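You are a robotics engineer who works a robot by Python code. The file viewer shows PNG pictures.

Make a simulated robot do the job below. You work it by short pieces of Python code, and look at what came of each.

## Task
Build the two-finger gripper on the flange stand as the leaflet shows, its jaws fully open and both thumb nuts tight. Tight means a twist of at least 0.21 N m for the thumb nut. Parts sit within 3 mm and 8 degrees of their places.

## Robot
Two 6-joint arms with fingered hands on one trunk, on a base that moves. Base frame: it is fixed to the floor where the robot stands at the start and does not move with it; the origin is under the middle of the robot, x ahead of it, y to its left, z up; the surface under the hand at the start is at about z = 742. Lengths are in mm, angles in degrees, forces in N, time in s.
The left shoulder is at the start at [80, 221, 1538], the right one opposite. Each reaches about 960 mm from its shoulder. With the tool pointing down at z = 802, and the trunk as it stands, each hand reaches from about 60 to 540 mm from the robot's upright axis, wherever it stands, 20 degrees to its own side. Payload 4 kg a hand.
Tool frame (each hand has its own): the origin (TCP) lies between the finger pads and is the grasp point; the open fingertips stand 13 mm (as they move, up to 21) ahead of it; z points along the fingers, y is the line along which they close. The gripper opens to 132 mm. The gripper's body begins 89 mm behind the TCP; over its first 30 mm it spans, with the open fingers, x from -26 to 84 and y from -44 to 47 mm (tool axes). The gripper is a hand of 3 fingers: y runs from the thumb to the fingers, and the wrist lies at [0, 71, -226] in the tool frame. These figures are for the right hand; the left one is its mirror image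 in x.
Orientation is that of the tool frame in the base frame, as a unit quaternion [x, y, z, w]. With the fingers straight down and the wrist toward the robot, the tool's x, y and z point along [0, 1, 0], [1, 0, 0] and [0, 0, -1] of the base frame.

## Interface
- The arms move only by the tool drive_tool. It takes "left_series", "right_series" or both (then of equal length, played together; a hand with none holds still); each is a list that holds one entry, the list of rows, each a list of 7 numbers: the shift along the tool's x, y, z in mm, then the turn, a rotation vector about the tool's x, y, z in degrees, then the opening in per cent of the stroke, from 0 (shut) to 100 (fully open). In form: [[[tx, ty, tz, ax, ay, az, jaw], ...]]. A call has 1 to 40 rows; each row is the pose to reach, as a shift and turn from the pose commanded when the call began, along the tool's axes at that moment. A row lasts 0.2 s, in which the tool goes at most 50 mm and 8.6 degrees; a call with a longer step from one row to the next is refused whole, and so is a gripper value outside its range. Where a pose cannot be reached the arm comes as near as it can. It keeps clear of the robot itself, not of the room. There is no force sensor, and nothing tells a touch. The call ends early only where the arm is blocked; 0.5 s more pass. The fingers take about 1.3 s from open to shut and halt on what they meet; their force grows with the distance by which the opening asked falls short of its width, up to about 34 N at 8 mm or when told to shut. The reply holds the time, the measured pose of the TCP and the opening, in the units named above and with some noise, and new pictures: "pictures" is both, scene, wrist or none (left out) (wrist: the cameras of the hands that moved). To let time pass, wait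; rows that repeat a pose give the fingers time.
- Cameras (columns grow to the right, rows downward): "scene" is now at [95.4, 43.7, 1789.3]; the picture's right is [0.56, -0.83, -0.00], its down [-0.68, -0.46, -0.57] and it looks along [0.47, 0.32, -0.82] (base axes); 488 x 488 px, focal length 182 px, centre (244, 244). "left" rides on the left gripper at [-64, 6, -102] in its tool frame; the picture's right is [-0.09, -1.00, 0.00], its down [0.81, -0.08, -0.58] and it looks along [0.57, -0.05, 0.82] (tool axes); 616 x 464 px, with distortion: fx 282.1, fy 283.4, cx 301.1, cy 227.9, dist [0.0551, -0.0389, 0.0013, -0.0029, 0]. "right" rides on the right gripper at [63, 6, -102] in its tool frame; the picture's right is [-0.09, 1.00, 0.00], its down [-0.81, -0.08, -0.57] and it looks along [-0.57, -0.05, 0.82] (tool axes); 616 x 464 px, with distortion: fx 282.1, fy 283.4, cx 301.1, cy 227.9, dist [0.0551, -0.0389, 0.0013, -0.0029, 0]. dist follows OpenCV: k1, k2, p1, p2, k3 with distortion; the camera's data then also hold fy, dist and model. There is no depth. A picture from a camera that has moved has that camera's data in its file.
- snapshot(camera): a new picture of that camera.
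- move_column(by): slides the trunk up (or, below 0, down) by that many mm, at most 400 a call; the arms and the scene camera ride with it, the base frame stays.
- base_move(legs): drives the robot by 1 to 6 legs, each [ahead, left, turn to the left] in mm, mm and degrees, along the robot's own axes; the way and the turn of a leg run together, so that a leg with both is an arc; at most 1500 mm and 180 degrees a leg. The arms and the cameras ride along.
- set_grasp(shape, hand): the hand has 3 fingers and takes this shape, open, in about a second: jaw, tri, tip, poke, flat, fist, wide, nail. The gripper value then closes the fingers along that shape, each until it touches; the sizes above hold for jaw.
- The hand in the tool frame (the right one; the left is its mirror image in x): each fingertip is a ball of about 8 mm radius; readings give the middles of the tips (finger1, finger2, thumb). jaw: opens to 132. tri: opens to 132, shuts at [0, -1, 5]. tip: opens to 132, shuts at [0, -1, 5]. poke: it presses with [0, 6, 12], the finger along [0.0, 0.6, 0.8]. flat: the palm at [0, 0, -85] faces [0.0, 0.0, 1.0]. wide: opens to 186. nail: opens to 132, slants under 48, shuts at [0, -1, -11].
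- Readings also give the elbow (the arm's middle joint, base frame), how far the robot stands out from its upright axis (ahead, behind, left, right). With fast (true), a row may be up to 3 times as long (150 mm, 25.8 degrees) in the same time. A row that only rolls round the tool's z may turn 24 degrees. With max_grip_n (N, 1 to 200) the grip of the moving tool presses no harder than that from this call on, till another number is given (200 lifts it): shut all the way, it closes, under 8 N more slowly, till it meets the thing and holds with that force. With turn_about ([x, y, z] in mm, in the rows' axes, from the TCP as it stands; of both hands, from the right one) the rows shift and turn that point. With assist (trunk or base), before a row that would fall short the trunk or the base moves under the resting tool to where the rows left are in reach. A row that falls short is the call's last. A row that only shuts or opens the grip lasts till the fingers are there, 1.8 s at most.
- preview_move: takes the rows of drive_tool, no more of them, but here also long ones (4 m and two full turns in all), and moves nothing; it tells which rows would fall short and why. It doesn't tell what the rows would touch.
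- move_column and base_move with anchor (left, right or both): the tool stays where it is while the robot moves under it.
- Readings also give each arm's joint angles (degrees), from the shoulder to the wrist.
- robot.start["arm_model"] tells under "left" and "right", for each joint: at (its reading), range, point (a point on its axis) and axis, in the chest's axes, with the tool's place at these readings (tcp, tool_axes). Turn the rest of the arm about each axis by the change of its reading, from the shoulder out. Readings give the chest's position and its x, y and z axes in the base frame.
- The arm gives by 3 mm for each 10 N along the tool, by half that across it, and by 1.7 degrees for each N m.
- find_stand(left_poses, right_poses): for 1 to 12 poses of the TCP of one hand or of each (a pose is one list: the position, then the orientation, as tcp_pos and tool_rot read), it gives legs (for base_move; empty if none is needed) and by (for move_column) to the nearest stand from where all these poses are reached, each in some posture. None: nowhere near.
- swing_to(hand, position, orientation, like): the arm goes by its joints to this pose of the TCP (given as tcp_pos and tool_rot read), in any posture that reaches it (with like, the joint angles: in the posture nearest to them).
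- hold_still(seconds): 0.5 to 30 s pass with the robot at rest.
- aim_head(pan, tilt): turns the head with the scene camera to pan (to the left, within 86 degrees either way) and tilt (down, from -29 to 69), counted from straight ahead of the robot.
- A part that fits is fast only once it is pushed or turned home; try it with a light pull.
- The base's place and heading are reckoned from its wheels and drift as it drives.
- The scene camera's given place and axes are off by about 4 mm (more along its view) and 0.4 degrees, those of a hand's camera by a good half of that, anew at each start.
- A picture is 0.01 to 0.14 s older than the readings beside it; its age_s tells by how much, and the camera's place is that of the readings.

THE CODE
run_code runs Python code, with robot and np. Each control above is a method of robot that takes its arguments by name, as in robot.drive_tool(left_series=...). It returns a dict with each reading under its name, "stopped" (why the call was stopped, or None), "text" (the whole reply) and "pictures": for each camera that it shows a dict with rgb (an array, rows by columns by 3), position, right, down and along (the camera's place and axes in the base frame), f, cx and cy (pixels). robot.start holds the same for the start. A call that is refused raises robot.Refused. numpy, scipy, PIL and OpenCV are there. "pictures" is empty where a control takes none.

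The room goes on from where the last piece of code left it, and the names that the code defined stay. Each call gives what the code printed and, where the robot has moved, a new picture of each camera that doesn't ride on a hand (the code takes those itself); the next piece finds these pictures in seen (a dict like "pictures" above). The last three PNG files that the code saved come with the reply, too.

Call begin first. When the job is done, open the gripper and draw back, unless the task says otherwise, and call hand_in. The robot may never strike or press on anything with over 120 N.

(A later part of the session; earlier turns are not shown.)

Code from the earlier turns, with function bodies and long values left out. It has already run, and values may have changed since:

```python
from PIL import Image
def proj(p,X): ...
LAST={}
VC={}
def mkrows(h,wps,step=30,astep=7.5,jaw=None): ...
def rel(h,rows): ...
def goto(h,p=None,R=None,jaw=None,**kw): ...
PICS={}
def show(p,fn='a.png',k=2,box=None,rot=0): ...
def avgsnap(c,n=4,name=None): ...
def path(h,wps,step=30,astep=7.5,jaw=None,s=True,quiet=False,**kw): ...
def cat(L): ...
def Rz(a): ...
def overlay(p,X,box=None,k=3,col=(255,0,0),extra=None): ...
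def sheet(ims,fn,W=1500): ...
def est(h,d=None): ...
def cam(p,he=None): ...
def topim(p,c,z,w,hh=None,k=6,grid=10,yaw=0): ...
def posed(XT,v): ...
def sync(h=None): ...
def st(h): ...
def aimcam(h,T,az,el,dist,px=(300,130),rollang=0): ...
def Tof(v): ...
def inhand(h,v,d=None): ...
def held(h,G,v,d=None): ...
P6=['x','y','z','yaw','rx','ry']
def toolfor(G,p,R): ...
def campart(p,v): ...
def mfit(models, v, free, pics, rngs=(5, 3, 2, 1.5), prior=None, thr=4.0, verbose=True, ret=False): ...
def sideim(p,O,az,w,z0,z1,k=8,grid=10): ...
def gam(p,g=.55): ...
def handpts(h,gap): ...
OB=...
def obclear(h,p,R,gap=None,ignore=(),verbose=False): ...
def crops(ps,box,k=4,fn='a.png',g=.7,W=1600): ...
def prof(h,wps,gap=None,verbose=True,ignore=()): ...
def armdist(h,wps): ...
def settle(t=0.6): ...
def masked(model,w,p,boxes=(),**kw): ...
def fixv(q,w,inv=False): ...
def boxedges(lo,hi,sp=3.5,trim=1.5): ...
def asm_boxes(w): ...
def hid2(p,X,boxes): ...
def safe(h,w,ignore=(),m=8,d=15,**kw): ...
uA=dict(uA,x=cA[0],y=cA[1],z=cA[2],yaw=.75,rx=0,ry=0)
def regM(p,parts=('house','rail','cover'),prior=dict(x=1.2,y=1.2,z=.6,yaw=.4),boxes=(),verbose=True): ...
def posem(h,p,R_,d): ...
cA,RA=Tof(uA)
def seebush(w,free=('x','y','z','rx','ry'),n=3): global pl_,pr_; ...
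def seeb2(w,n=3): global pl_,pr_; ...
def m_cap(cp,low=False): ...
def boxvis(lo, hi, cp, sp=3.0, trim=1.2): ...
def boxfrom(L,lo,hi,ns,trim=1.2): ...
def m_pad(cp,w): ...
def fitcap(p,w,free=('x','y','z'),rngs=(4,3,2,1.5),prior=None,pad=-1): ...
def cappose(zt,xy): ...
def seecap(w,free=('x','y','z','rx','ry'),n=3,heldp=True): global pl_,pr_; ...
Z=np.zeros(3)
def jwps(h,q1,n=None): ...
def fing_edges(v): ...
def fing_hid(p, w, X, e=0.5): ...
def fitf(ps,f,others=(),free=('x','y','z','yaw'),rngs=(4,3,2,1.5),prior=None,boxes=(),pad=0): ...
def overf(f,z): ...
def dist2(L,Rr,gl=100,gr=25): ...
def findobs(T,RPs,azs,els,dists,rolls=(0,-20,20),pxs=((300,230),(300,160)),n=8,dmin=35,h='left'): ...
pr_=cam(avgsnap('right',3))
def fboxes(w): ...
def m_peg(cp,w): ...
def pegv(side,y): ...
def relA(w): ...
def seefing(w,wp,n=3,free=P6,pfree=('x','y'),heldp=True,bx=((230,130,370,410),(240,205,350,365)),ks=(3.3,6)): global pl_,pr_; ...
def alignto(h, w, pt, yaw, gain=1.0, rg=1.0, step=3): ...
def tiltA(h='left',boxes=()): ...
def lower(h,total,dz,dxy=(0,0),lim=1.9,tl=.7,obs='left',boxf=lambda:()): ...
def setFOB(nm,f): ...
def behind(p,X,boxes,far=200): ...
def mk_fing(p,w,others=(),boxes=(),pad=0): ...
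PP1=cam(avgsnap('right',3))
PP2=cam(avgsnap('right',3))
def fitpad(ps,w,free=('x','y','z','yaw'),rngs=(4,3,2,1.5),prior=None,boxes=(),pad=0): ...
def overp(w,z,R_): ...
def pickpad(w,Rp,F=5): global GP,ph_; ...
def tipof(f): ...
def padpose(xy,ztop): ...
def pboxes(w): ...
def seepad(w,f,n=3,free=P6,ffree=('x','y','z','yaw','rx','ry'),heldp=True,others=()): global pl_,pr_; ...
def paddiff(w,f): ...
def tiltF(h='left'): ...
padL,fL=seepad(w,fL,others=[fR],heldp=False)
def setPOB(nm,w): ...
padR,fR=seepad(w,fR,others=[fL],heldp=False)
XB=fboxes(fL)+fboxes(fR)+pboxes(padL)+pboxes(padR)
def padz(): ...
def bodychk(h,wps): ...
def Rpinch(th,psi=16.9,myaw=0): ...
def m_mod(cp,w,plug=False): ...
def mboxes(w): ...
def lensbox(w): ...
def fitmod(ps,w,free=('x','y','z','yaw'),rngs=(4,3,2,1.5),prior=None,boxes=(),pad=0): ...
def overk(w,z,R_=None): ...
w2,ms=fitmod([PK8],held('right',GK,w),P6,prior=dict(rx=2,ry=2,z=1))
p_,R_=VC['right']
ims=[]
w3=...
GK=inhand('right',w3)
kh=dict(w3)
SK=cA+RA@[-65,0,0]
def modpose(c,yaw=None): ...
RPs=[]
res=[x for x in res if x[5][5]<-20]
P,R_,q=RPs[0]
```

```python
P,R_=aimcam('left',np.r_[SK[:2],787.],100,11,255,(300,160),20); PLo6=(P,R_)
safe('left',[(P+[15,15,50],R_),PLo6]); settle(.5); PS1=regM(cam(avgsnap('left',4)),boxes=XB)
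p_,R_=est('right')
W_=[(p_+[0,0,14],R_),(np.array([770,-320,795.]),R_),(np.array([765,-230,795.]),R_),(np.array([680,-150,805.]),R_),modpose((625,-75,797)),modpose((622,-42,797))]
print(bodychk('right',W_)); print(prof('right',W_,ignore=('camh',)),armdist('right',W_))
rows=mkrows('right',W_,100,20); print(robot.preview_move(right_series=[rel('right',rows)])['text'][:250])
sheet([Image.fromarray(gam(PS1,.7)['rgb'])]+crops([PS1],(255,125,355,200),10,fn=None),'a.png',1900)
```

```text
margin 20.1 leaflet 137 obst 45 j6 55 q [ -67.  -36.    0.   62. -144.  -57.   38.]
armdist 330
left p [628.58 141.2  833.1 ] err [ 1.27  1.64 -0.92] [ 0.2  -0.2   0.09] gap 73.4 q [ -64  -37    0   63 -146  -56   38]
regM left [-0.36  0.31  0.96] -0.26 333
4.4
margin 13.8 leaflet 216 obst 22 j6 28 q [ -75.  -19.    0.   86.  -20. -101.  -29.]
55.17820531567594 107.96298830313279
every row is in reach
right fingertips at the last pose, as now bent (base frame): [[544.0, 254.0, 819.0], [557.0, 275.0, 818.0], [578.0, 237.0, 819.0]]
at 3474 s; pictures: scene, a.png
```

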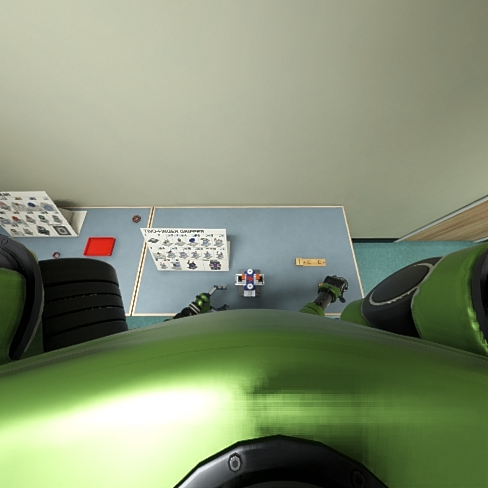

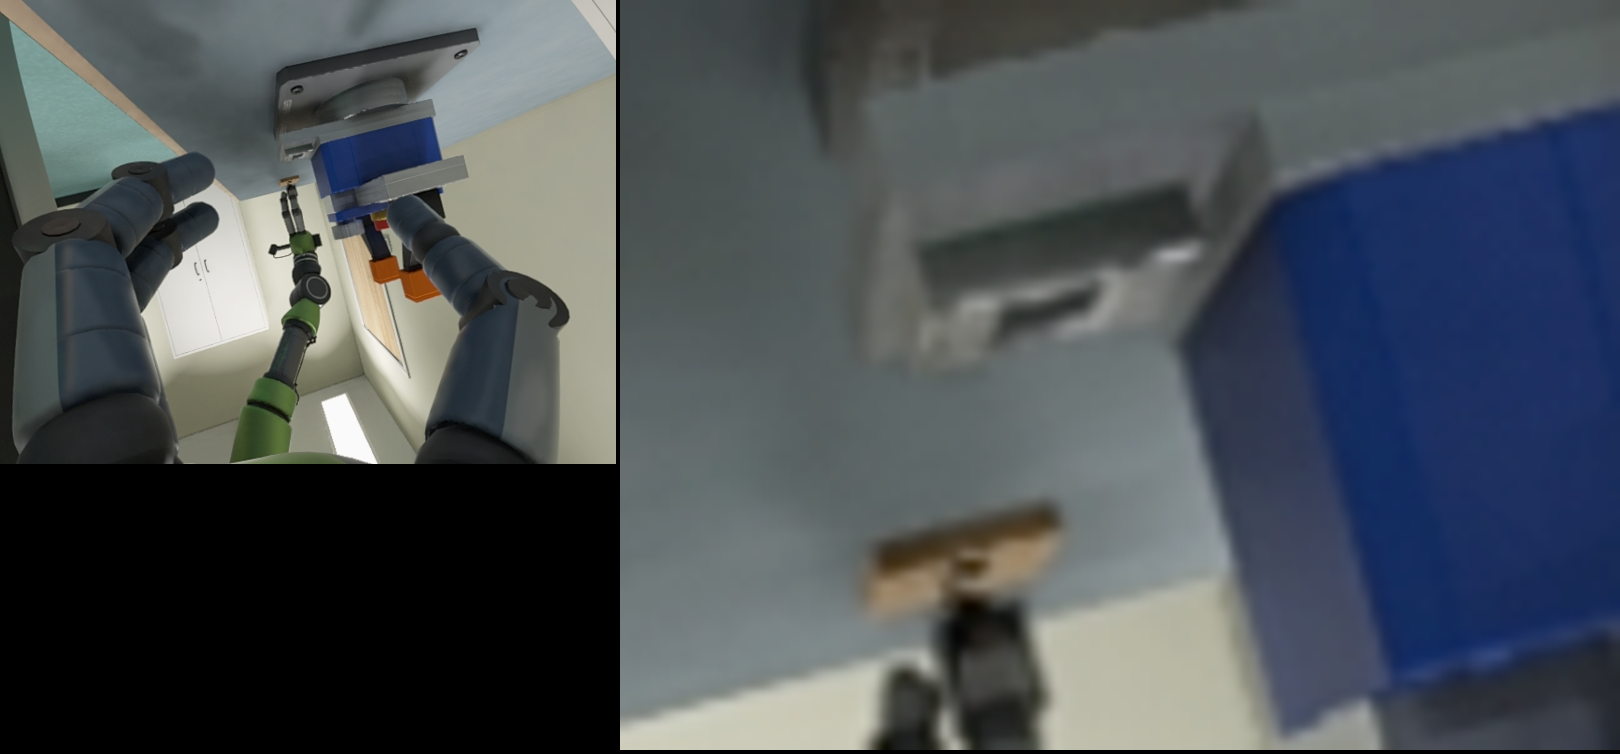

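```python
safe('right',W_+[modpose((622,5,800)),modpose((630,11,842))],ignore=('camh',),step=15,astep=4,d=30); settle(.8)
wm=held('right',GK,kh); bb=XB+[(wm,(-12,-16,-7),(12,16,33))]
PS2=regM(cam(avgsnap('right',5)),boxes=bb,parts=('plate','house','rail','cover')); pl_=regM(cam(avgsnap('left',5)),boxes=bb,parts=('plate','house','rail','cover'))
uv=proj(pl_,Tof(wm)[0]).astype(int)
sheet([Image.fromarray(gam(PS2,.7)['rgb']),topim(gam(PS2,.8),SK,783,20,k=15,grid=5,yaw=uA['yaw'])]+crops([pl_],(uv[0]-30,uv[1]-20,uv[0]+30,uv[1]+45),10,fn=None,g=.6),'a.png',1900)
```

```text
margin 4.8 leaflet 190 obst 22 j6 28 q [ -77.  -14.    0.   91.  -20. -110.  -31.]
armdist 67
right p [624.8   10.38 866.29] err [1.16 2.21 2.02] [ 0.23  0.34 -0.28] gap 24.5 q [ -77  -14    0   92  -20 -111  -31]
regM right [-0.16  1.57  0.87] -0.37 243
regM left [-0.46  0.    1.09] -0.3 473
at 3485 s; pictures: scene, a.png
```

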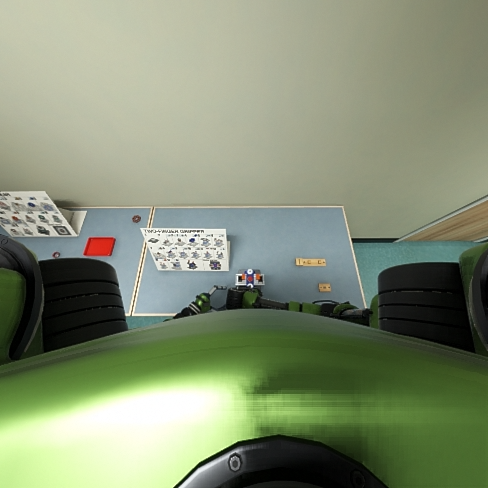

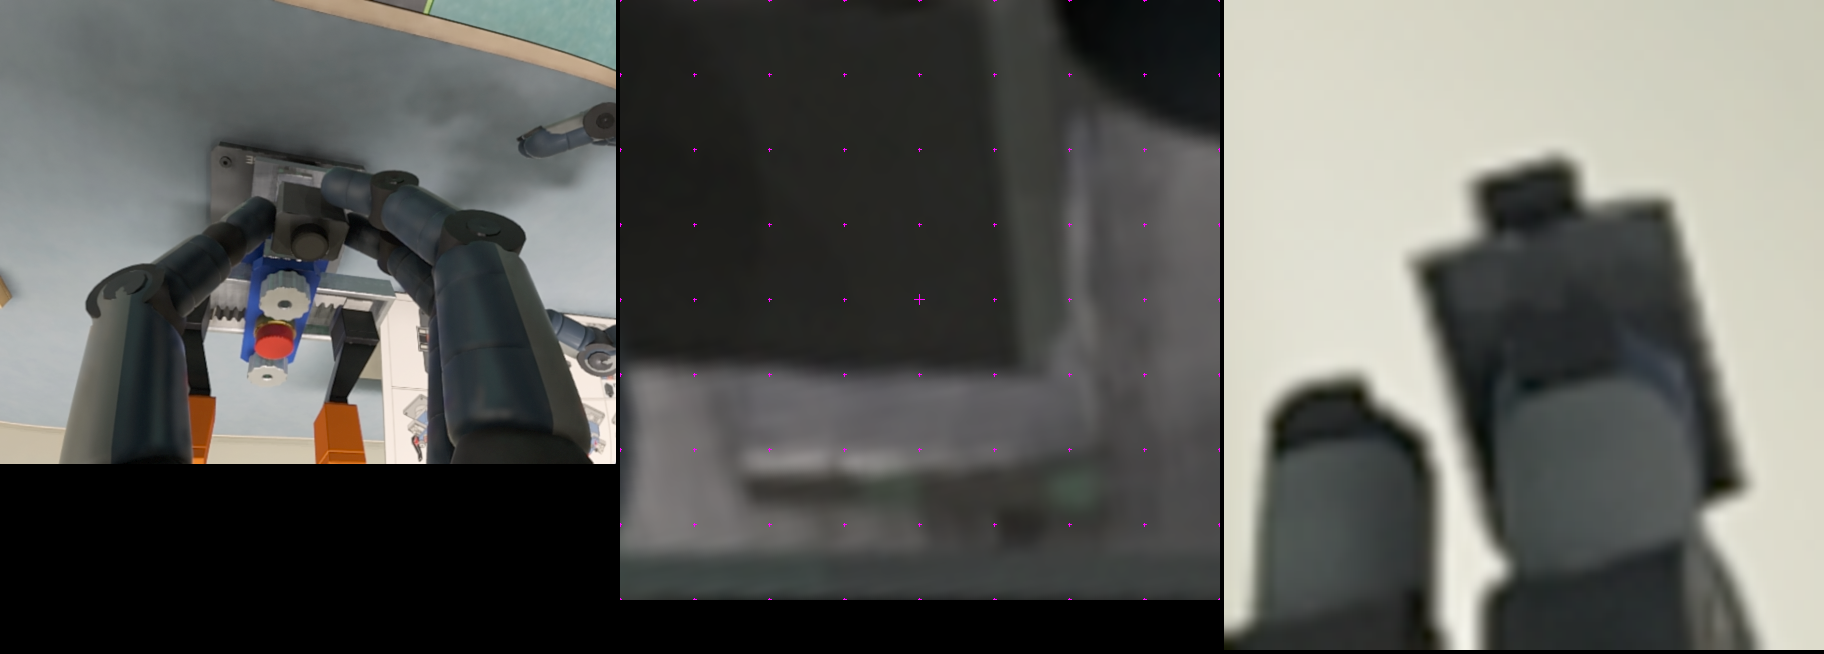

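```python
bb0=fboxes(fL)+fboxes(fR); prt=('plate','house','rail','cover')
Q1=regM(PP1,boxes=bb0,parts=prt); Q2=regM(PP2,boxes=bb0,parts=prt); Q3=regM(PS1,boxes=XB,parts=prt) if False else PS1
sheet([topim(gam(q,.9),SK,783,18,k=16,grid=5,yaw=uA['yaw']) for q in (Q1,Q2,Q3)],'a.png',1900)
```

```text
regM right [-1.73 -0.83  0.48] -0.39 422
regM right [-1.44 -0.83  0.08] -0.51 384
at 3485 s; pictures: a.png
```

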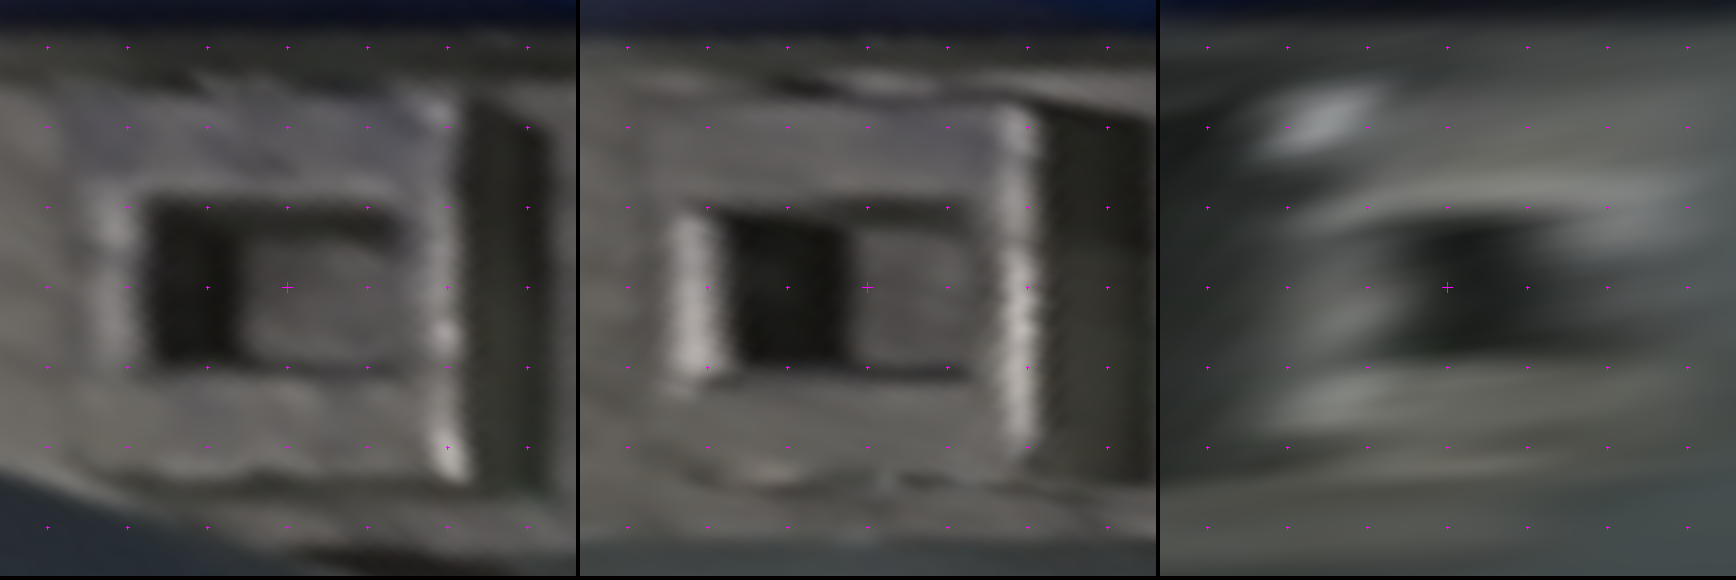

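```python
wsk=dict(x=SK[0],y=SK[1],z=784,yaw=uA['yaw'],rx=0,ry=0,a=12,b=12,H=5.)
ms=[masked(m_pad(campart(q,wsk),wsk),wsk,q,asm_boxes(uA)[1:8],pad=0) for q in (Q1,Q2,PS1)]
wsk=mfit(ms,wsk,['x','y','z','a','b'],[Q1,Q2,PS1],rngs=(2.5,1.5),thr=3); print(relA(wsk))
def m_modp(cp,w):
    m0=m_mod(cp,w)
    def m(v):
        L=boxvis((-v['pa'],-v['pb'],-v['pl']),(v['pa'],v['pb'],0),cp); L=[x for x in L if x[0]==2 or x[2]==0]
        return cat([m0(v),boxfrom(L,(-v['pa'],-v['pb'],-v['pl']),(v['pa'],v['pb'],0),(4,4,3),1)])
    return m
kh.update(pa=4.2,pb=7.,pl=5.)
def seemod(w,n=3,free=P6,heldp=True):
    global pr_,pl_
    bb=XB+[(w,(-12,-16,-7),(12,16,33))]
    pr_=regM(cam(avgsnap('right',n)),verbose=False,boxes=bb,parts=prt); pl_=regM(cam(avgsnap('left',n)),verbose=False,boxes=bb,parts=prt); ps=[pr_,pl_]
    if heldp: w=fixv(pr_,w)
    w,ms=fitmod(ps,w,free,rngs=(3,2,1.5),prior=dict(rx=3,ry=3),pad=1.5)
    ims=[]
    for q,m,k,hw in zip(ps,ms,(5,10),(80,40)):
        uv=proj(q,Tof(w)[0]+[0,0,8]); ex=posed(boxedges((-12,-12,-5),(12,12,0),3),wsk)[0]; ex=ex[~hid2(q,ex,mboxes(w)+[(wsk,(-11.5,-11.5,-5),(11.5,11.5,-.3))])]
        ims.append(overlay(gam(q,.55),posed(m(w),w)[0],k=k,box=(int(uv[0])-hw,int(uv[1])-hw,int(uv[0])+hw,int(uv[1])+hw),extra=ex))
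    sheet(ims,'a.png',1900); c,R=Tof(w)
    print('bottom - boss',(c-Tof(wsk)[0]).round(2),'plug tip',(c+R@[0,0,-5]-Tof(wsk)[0]).round(2),'ang',round(w['yaw']-uA['yaw'],2),round(w['rx'],2),round(w['ry'],2),'shifts',pr_['shift'].round(1),pl_['shift'].round(1)); return w
sync('right'); path('right',[modpose((630,10,803)),modpose((645,10,799))],s=False,step=8); settle(.6)
w=seemod(held('right',GK,kh))
```

```text
{'x': 655.51, 'y': 11.81, 'z': 783.16, 'a': 11.95, 'b': 11.62} [(63, 0.27, 0.71), (64, 0.34, 0.8), (62, 0.21, 0.71)]
[-64.98   0.46 783.16]
right p [639.22   6.89 821.12] err [ 0.58 -0.28 -0.15] [-0.03  0.01  0.24] gap 24.5 q [ -74  -12    0   82  -21 -103  -31]
{'x': 645.25, 'y': 11.2, 'z': 800.85, 'yaw': -0.13, 'rx': -0.32, 'ry': -0.69} [(50, 0.31, 0.78), (32, 0.39, 0.66)]
bottom - boss [-10.26  -0.62  17.69] plug tip [-10.2   -0.64  12.69] ang 0.53 -0.32 -0.69 shifts [-0.6  0.8  1.4] [-0.1 -0.2  1.6]
at 3487 s; pictures: scene, a.png
```

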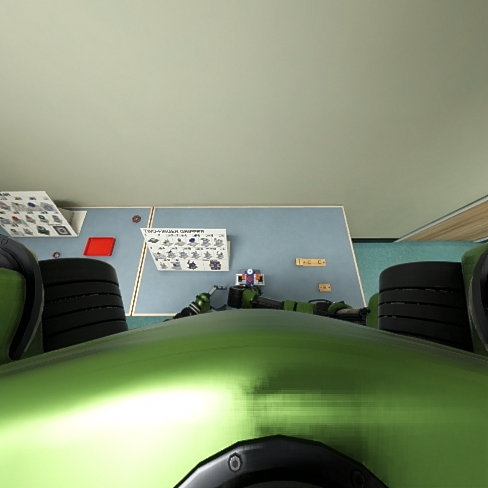

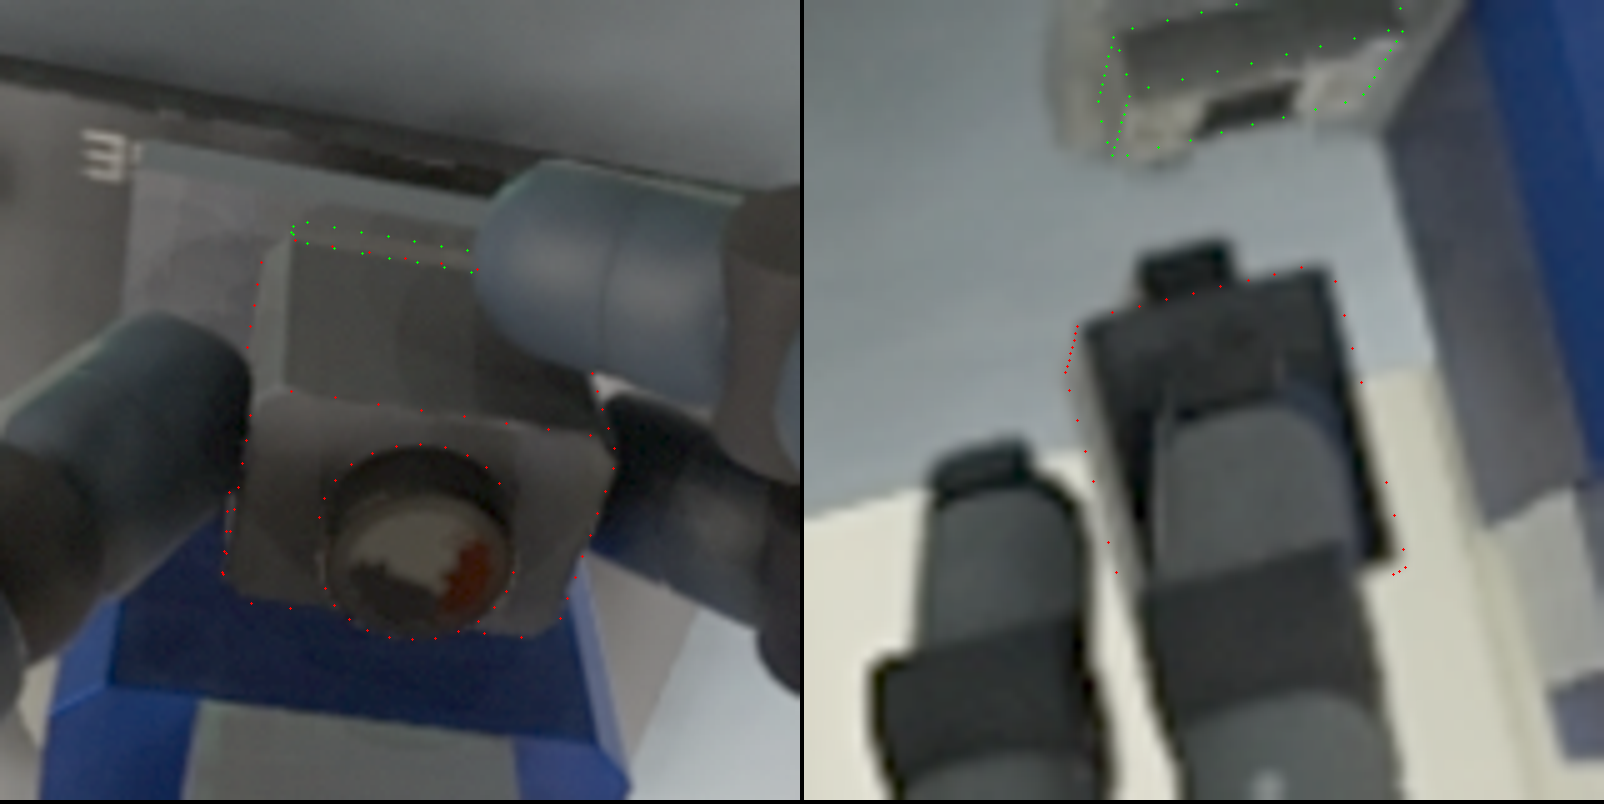

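```python
GK=inhand('right',fixv(pr_,w,True)); TS=Tof(wsk)[0]+[0,-.2,0]
d=TS-Tof(w)[0]; p_,R_=VC['right']; goto('right',p_+[d[0]-1.,d[1],d[2]+10],R_,s=False,step=3,quiet=True); settle(.6); st('right')
w=seemod(held('right',GK,kh))
d=TS-Tof(w)[0]; p_,R_=VC['right']; goto('right',p_+[d[0]*.8,d[1]*.8,d[2]+7.5],R_,s=False,step=2,quiet=True); settle(.6); st('right')
w=seemod(held('right',GK,kh))
```

```text
right p [648.78   7.27 813.03] err [ 0.88 -0.32 -0.55] [-0.06 -0.01  0.17] gap 24.5 q [ -72  -10    0   79  -22 -101  -32]
{'x': 654.85, 'y': 11.98, 'z': 792.72, 'yaw': 0.8, 'rx': -0.05, 'ry': -0.17} [(42, 0.26, 0.9), (30, 0.19, 0.9)]
bottom - boss [-0.66  0.17  9.55] plug tip [-0.65  0.16  4.55] ang 1.46 -0.05 -0.17 shifts [-0.1  1.5  1.5] [-0.3 -0.1  1. ]
right p [649.63   7.22 810.86] err [ 1.2  -0.07 -0.66] [-0.08 -0.1   0.17] gap 24.5 q [ -72  -10    0   78  -22 -100  -32]
{'x': 655.21, 'y': 11.71, 'z': 790.39, 'yaw': 0.74, 'rx': -0.1, 'ry': -0.41} [(38, 0.27, 0.95), (27, 0.2, 0.7)]
bottom - boss [-0.3  -0.11  7.22] plug tip [-0.27 -0.12  2.22] ang 1.4 -0.1 -0.41 shifts [-0.7  1.2  1.3] [-0.3 -0.1  1.1]
at 3490 s; pictures: scene, a.png
```

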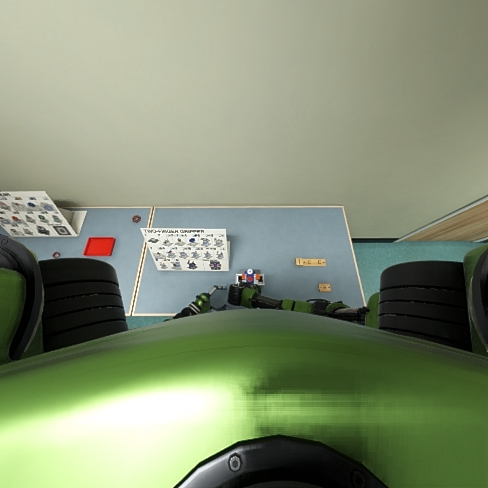

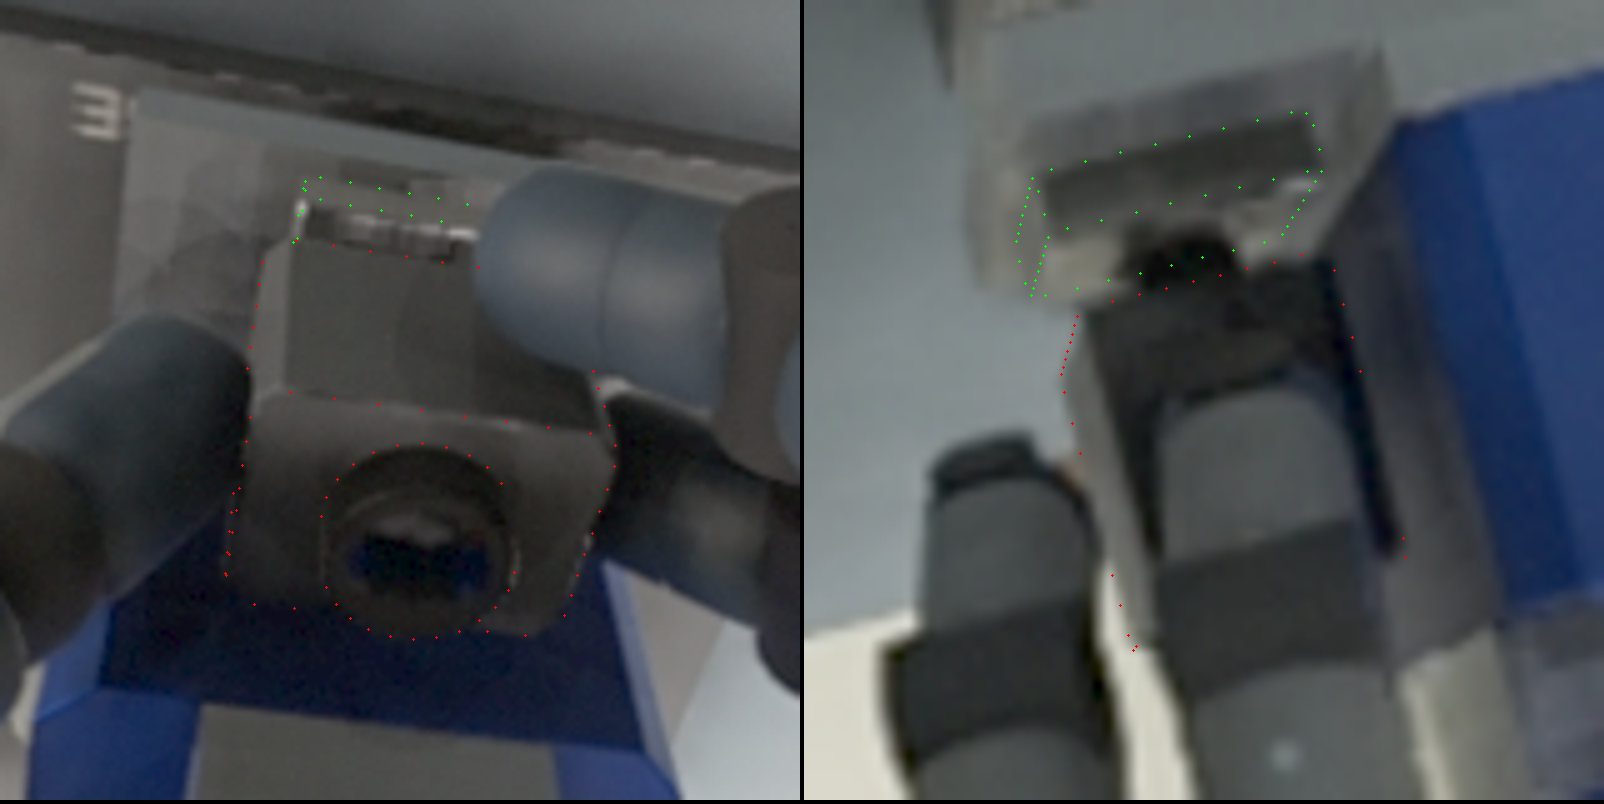

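```python
ok=lower('right',7.5,1.25,dxy=(0,0),lim=1.5,tl=.6,boxf=lambda:XB+[(held('right',GK,kh),(-12,-16,-7),(12,16,33))])
w=seemod(held('right',GK,kh))
```

```text
down 1.2 err [-0.7  0.1  0.7] [-0.  -0.1  0.2] 24.5 tilt [-0.   -0.05]
down 2.5 err [-0.7  0.2  0.8] [-0.  -0.   0.3] 24.5 tilt [ 0.   -0.01]
down 3.8 err [-1.5  0.4  1. ] [-0.  -0.1  0.2] 24.5 tilt [-0.02 -0.1 ]
down 5.0 err [-0.7  1.8  2. ] [ 0.  -0.1  0.2] 24.5 tilt [-0.04 -0.15]
{'x': 654.95, 'y': 11.92, 'z': 788.27, 'yaw': 0.57, 'rx': 0.31, 'ry': -1.69} [(40, 0.24, 0.85), (23, 0.19, 0.87)]
bottom - boss [-0.56  0.11  5.11] plug tip [-0.41  0.14  0.11] ang 1.23 0.31 -1.69 shifts [-0.6  0.2  1.4] [-0.5  0.2  1.2]
at 3495 s; pictures: scene, a.png
```

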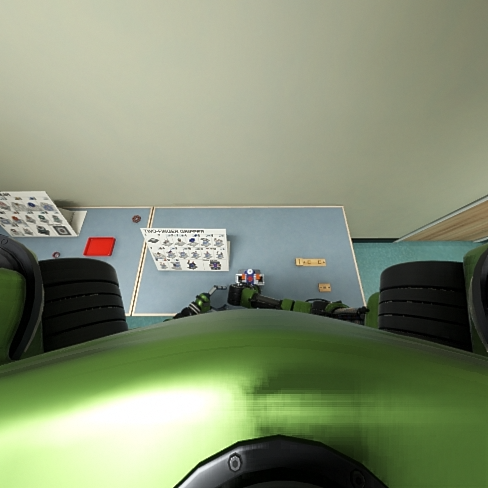

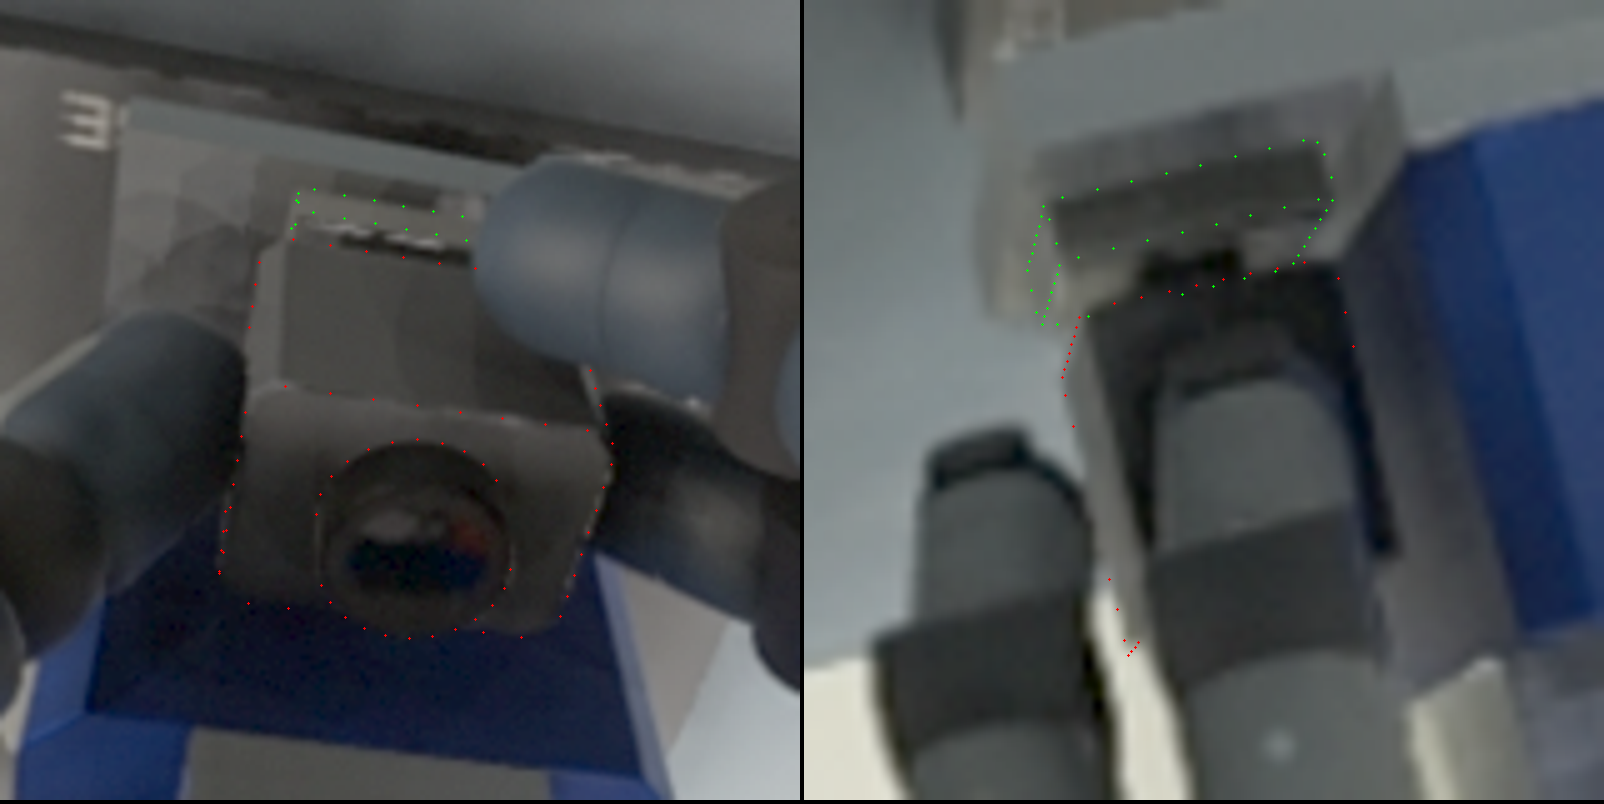

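```python
p_,R_=VC['right']; goto('right',p_+[0,0,11],R_,s=False,step=3,quiet=True); settle(.6); st('right')
w=seemod(held('right',GK,kh),n=8)
ex=Rz(100)@[0,1,0]
c_=Tof(wsk)[0]
im=sideim(gam(pl_,.6),c_[:2],100,22,772,806,k=24,grid=2)
im.save('b.png'); print(pl_['position'],c_)
```

```text
right p [649.27   8.24 817.4 ] err [ 0.84  0.95 -0.13] [-0.03 -0.06  0.19] gap 24.5 q [ -72  -11    0   80  -22 -102  -32]
{'x': 655.36, 'y': 12.66, 'z': 797.47, 'yaw': -0.32, 'rx': -0.04, 'ry': -1.23} [(44, 0.4, 0.73), (30, 0.29, 0.8)]
bottom - boss [-0.16  0.85 14.31] plug tip [-0.05  0.84  9.31] ang 0.34 -0.04 -1.23 shifts [-0.3  1.5  1.5] [ 0.  -0.3  1.5]
[613.53 259.08 836.58] [655.51  11.81 783.16]
at 3497 s; pictures: scene, a.png, b.png
```

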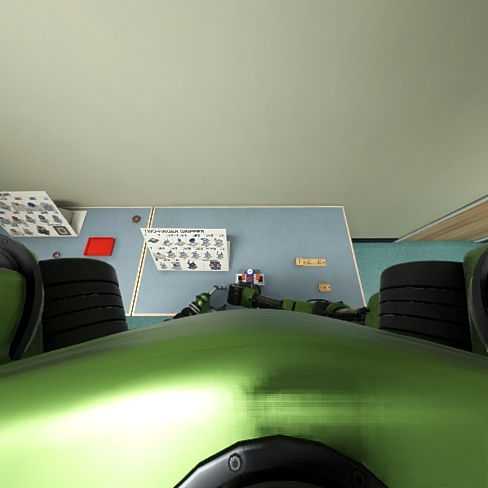

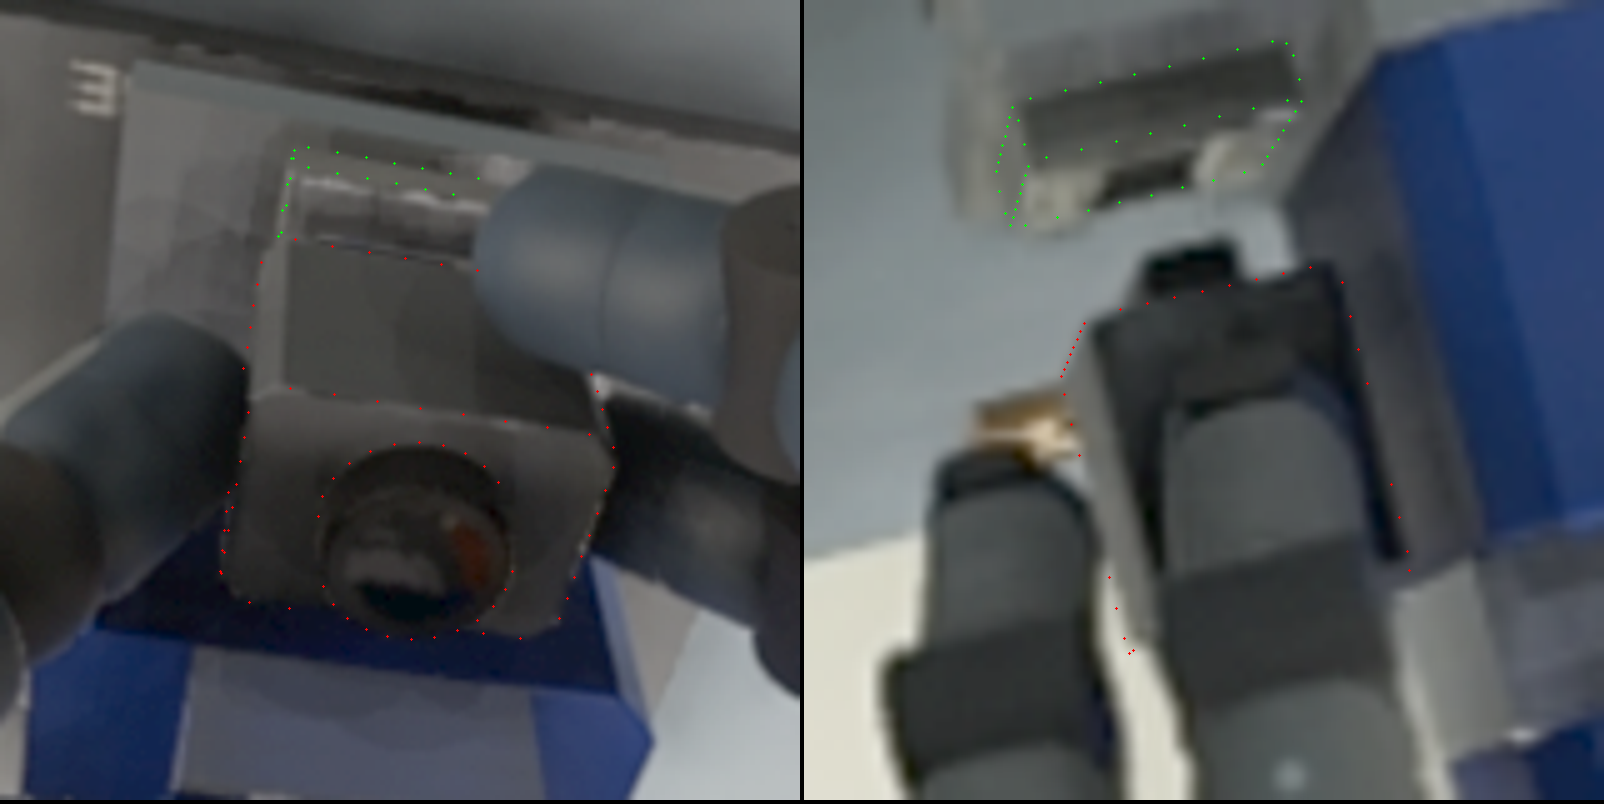

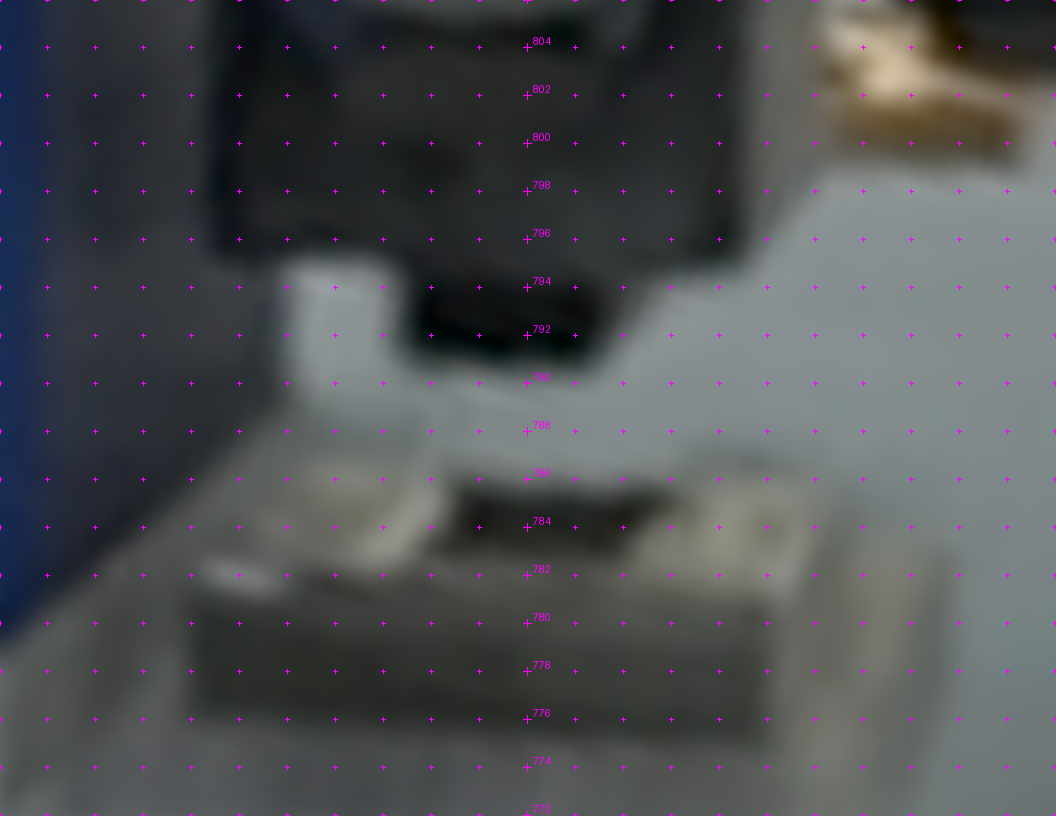

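```python
import inspect
wk=seemod(held('right',GK,kh))
from PIL import Image
Image.fromarray(np.hstack([pr_['rgb'],pl_['rgb']]).astype(np.uint8)).resize((2464,928),Image.LANCZOS).save('b.png')
print(wsk,TS)
```

```text
{'x': 655.33, 'y': 12.7, 'z': 797.4, 'yaw': -0.13, 'rx': -0.01, 'ry': -1.08} [(45, 0.4, 0.71), (30, 0.29, 0.87)]
bottom - boss [-0.19  0.88 14.24] plug tip [-0.09  0.88  9.24] ang 0.53 -0.01 -1.08 shifts [-0.3  1.5  1.5] [-0.  -0.3  1.6]
{'x': 655.5131986027621, 'y': 11.814485074345932, 'z': 783.1645898637398, 'yaw': -0.6559324623625333, 'rx': 0, 'ry': 0, 'a': 11.947765583183104, 'b': 11.621336459135595, 'H': 5.0} [655.51  11.61 783.16]
at 3497 s; pictures: a.png
```

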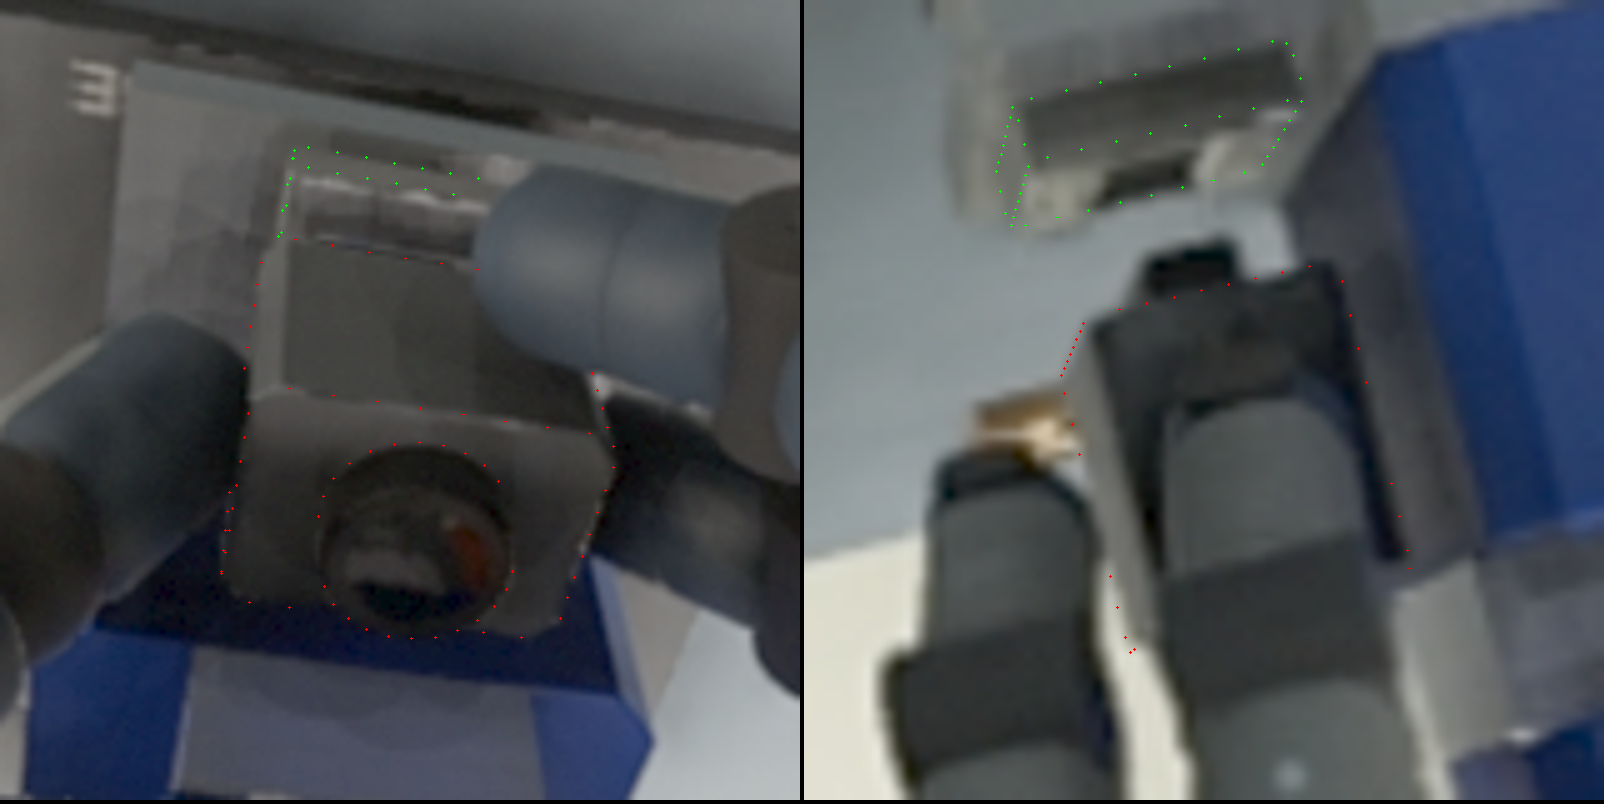

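```python
import os
print(os.getcwd(), os.listdir('.'))
print(list(PICS.keys()))
sheet([Image.fromarray(gam(pr_,.7)['rgb']).resize((924,696)),Image.fromarray(gam(pl_,.7)['rgb']).resize((924,696))],'a.png',1900)
```

```text
/workdir/runs/start0 ['now.json', '.link', '.new', 'a.png', '.mark', 'c.png', 'scene.png', '.shown', 'printed.txt', 'left.png', 'pics', 'b.png', 'right.png']
['leaf0', 's1', 'lowside']
at 3497 s; pictures: a.png
```

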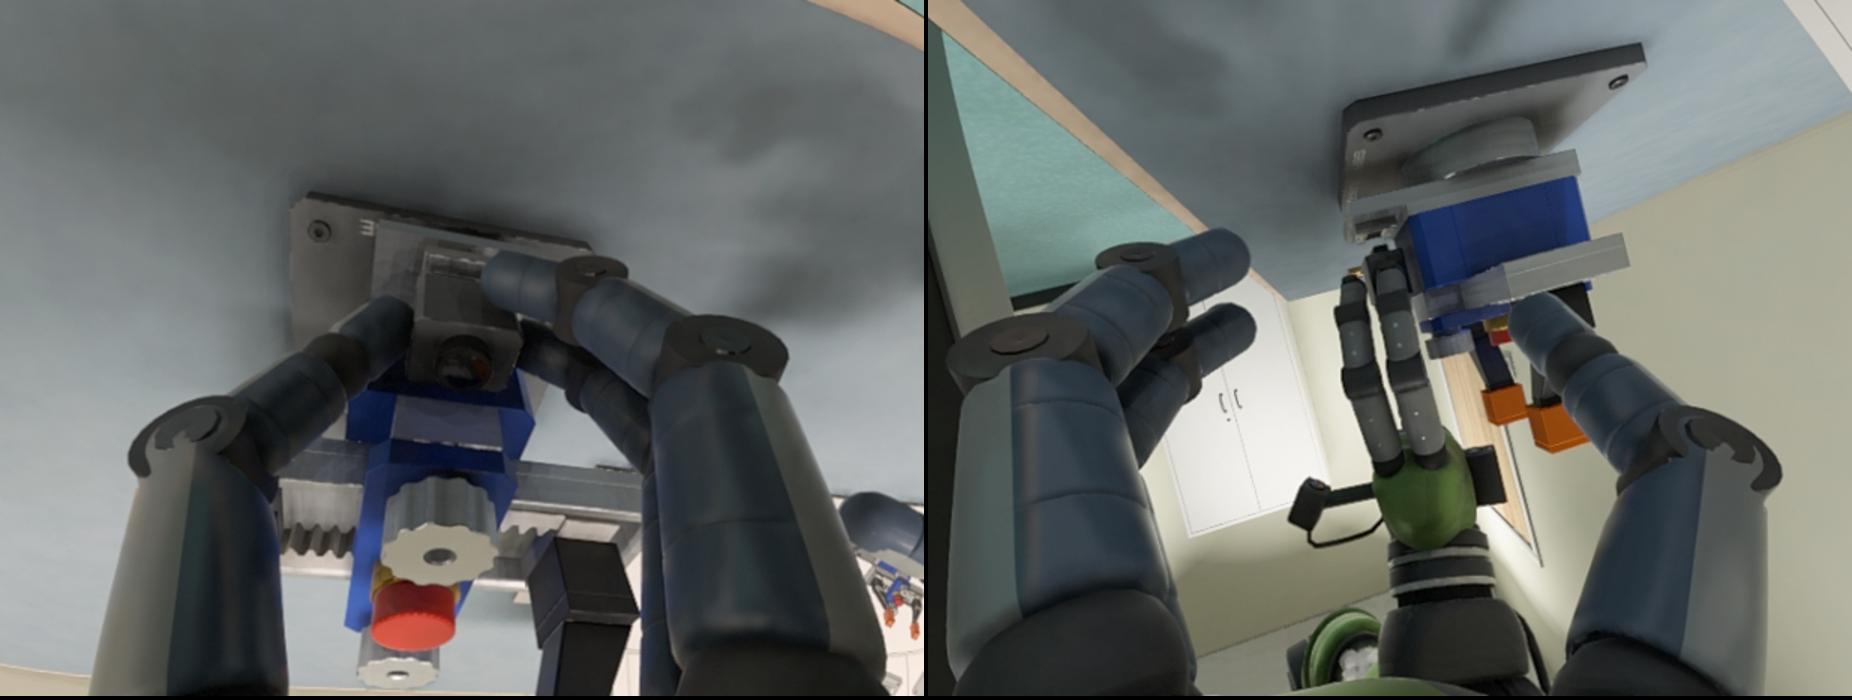

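```python
print(len(os.listdir('pics')), sorted(os.listdir('pics'))[:10])
p=PICS['leaf0']; print(type(p))
show(p,'a.png',k=2.5)
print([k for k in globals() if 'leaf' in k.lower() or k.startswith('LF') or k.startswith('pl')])
```

```text
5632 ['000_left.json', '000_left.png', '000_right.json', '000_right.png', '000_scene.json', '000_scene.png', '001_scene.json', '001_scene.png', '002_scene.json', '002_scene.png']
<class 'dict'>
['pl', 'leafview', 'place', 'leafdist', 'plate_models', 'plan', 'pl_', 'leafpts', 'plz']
at 3497 s; pictures: a.png
```

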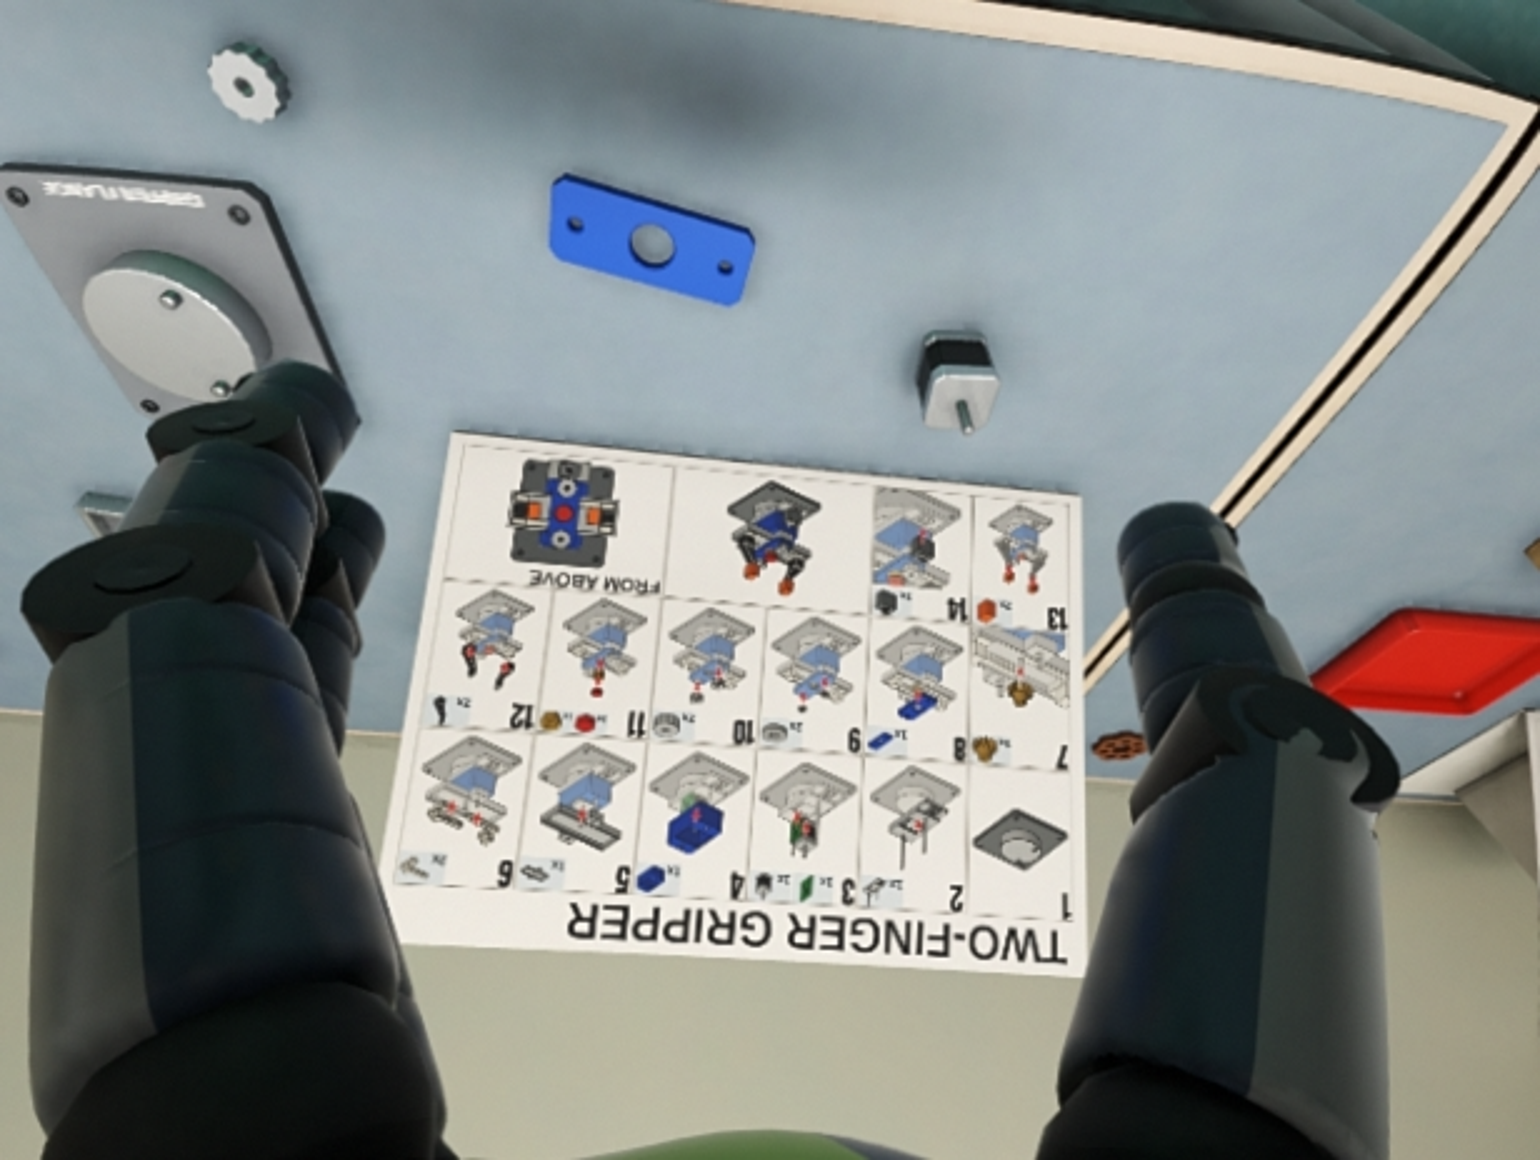

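```python
bb=XB+[(wk,(-12,-16,-7),(12,16,33))]
pS=regM(cam(avgsnap('left',10)),verbose=False,boxes=bb,parts=prt)
print(pS['position'], pS['shift'])
cs=Tof(wsk)[0]; ck=Tof(wk)[0]
ims=[topim(gam(pS,.6),cs,cs[2],18,k=20,grid=5,yaw=uA['yaw']).rotate(-90)]
for dy in (0,7):
    ims.append(sideim(gam(pS,.6),[cs[0],ck[1]+dy],90+uA['yaw'],15,775,811,k=20,grid=5))
sheet(ims,'a.png',2000)
```

```text
[613.69 259.26 836.59] [-0.04 -0.25  1.56]
at 3497 s; pictures: a.png
```

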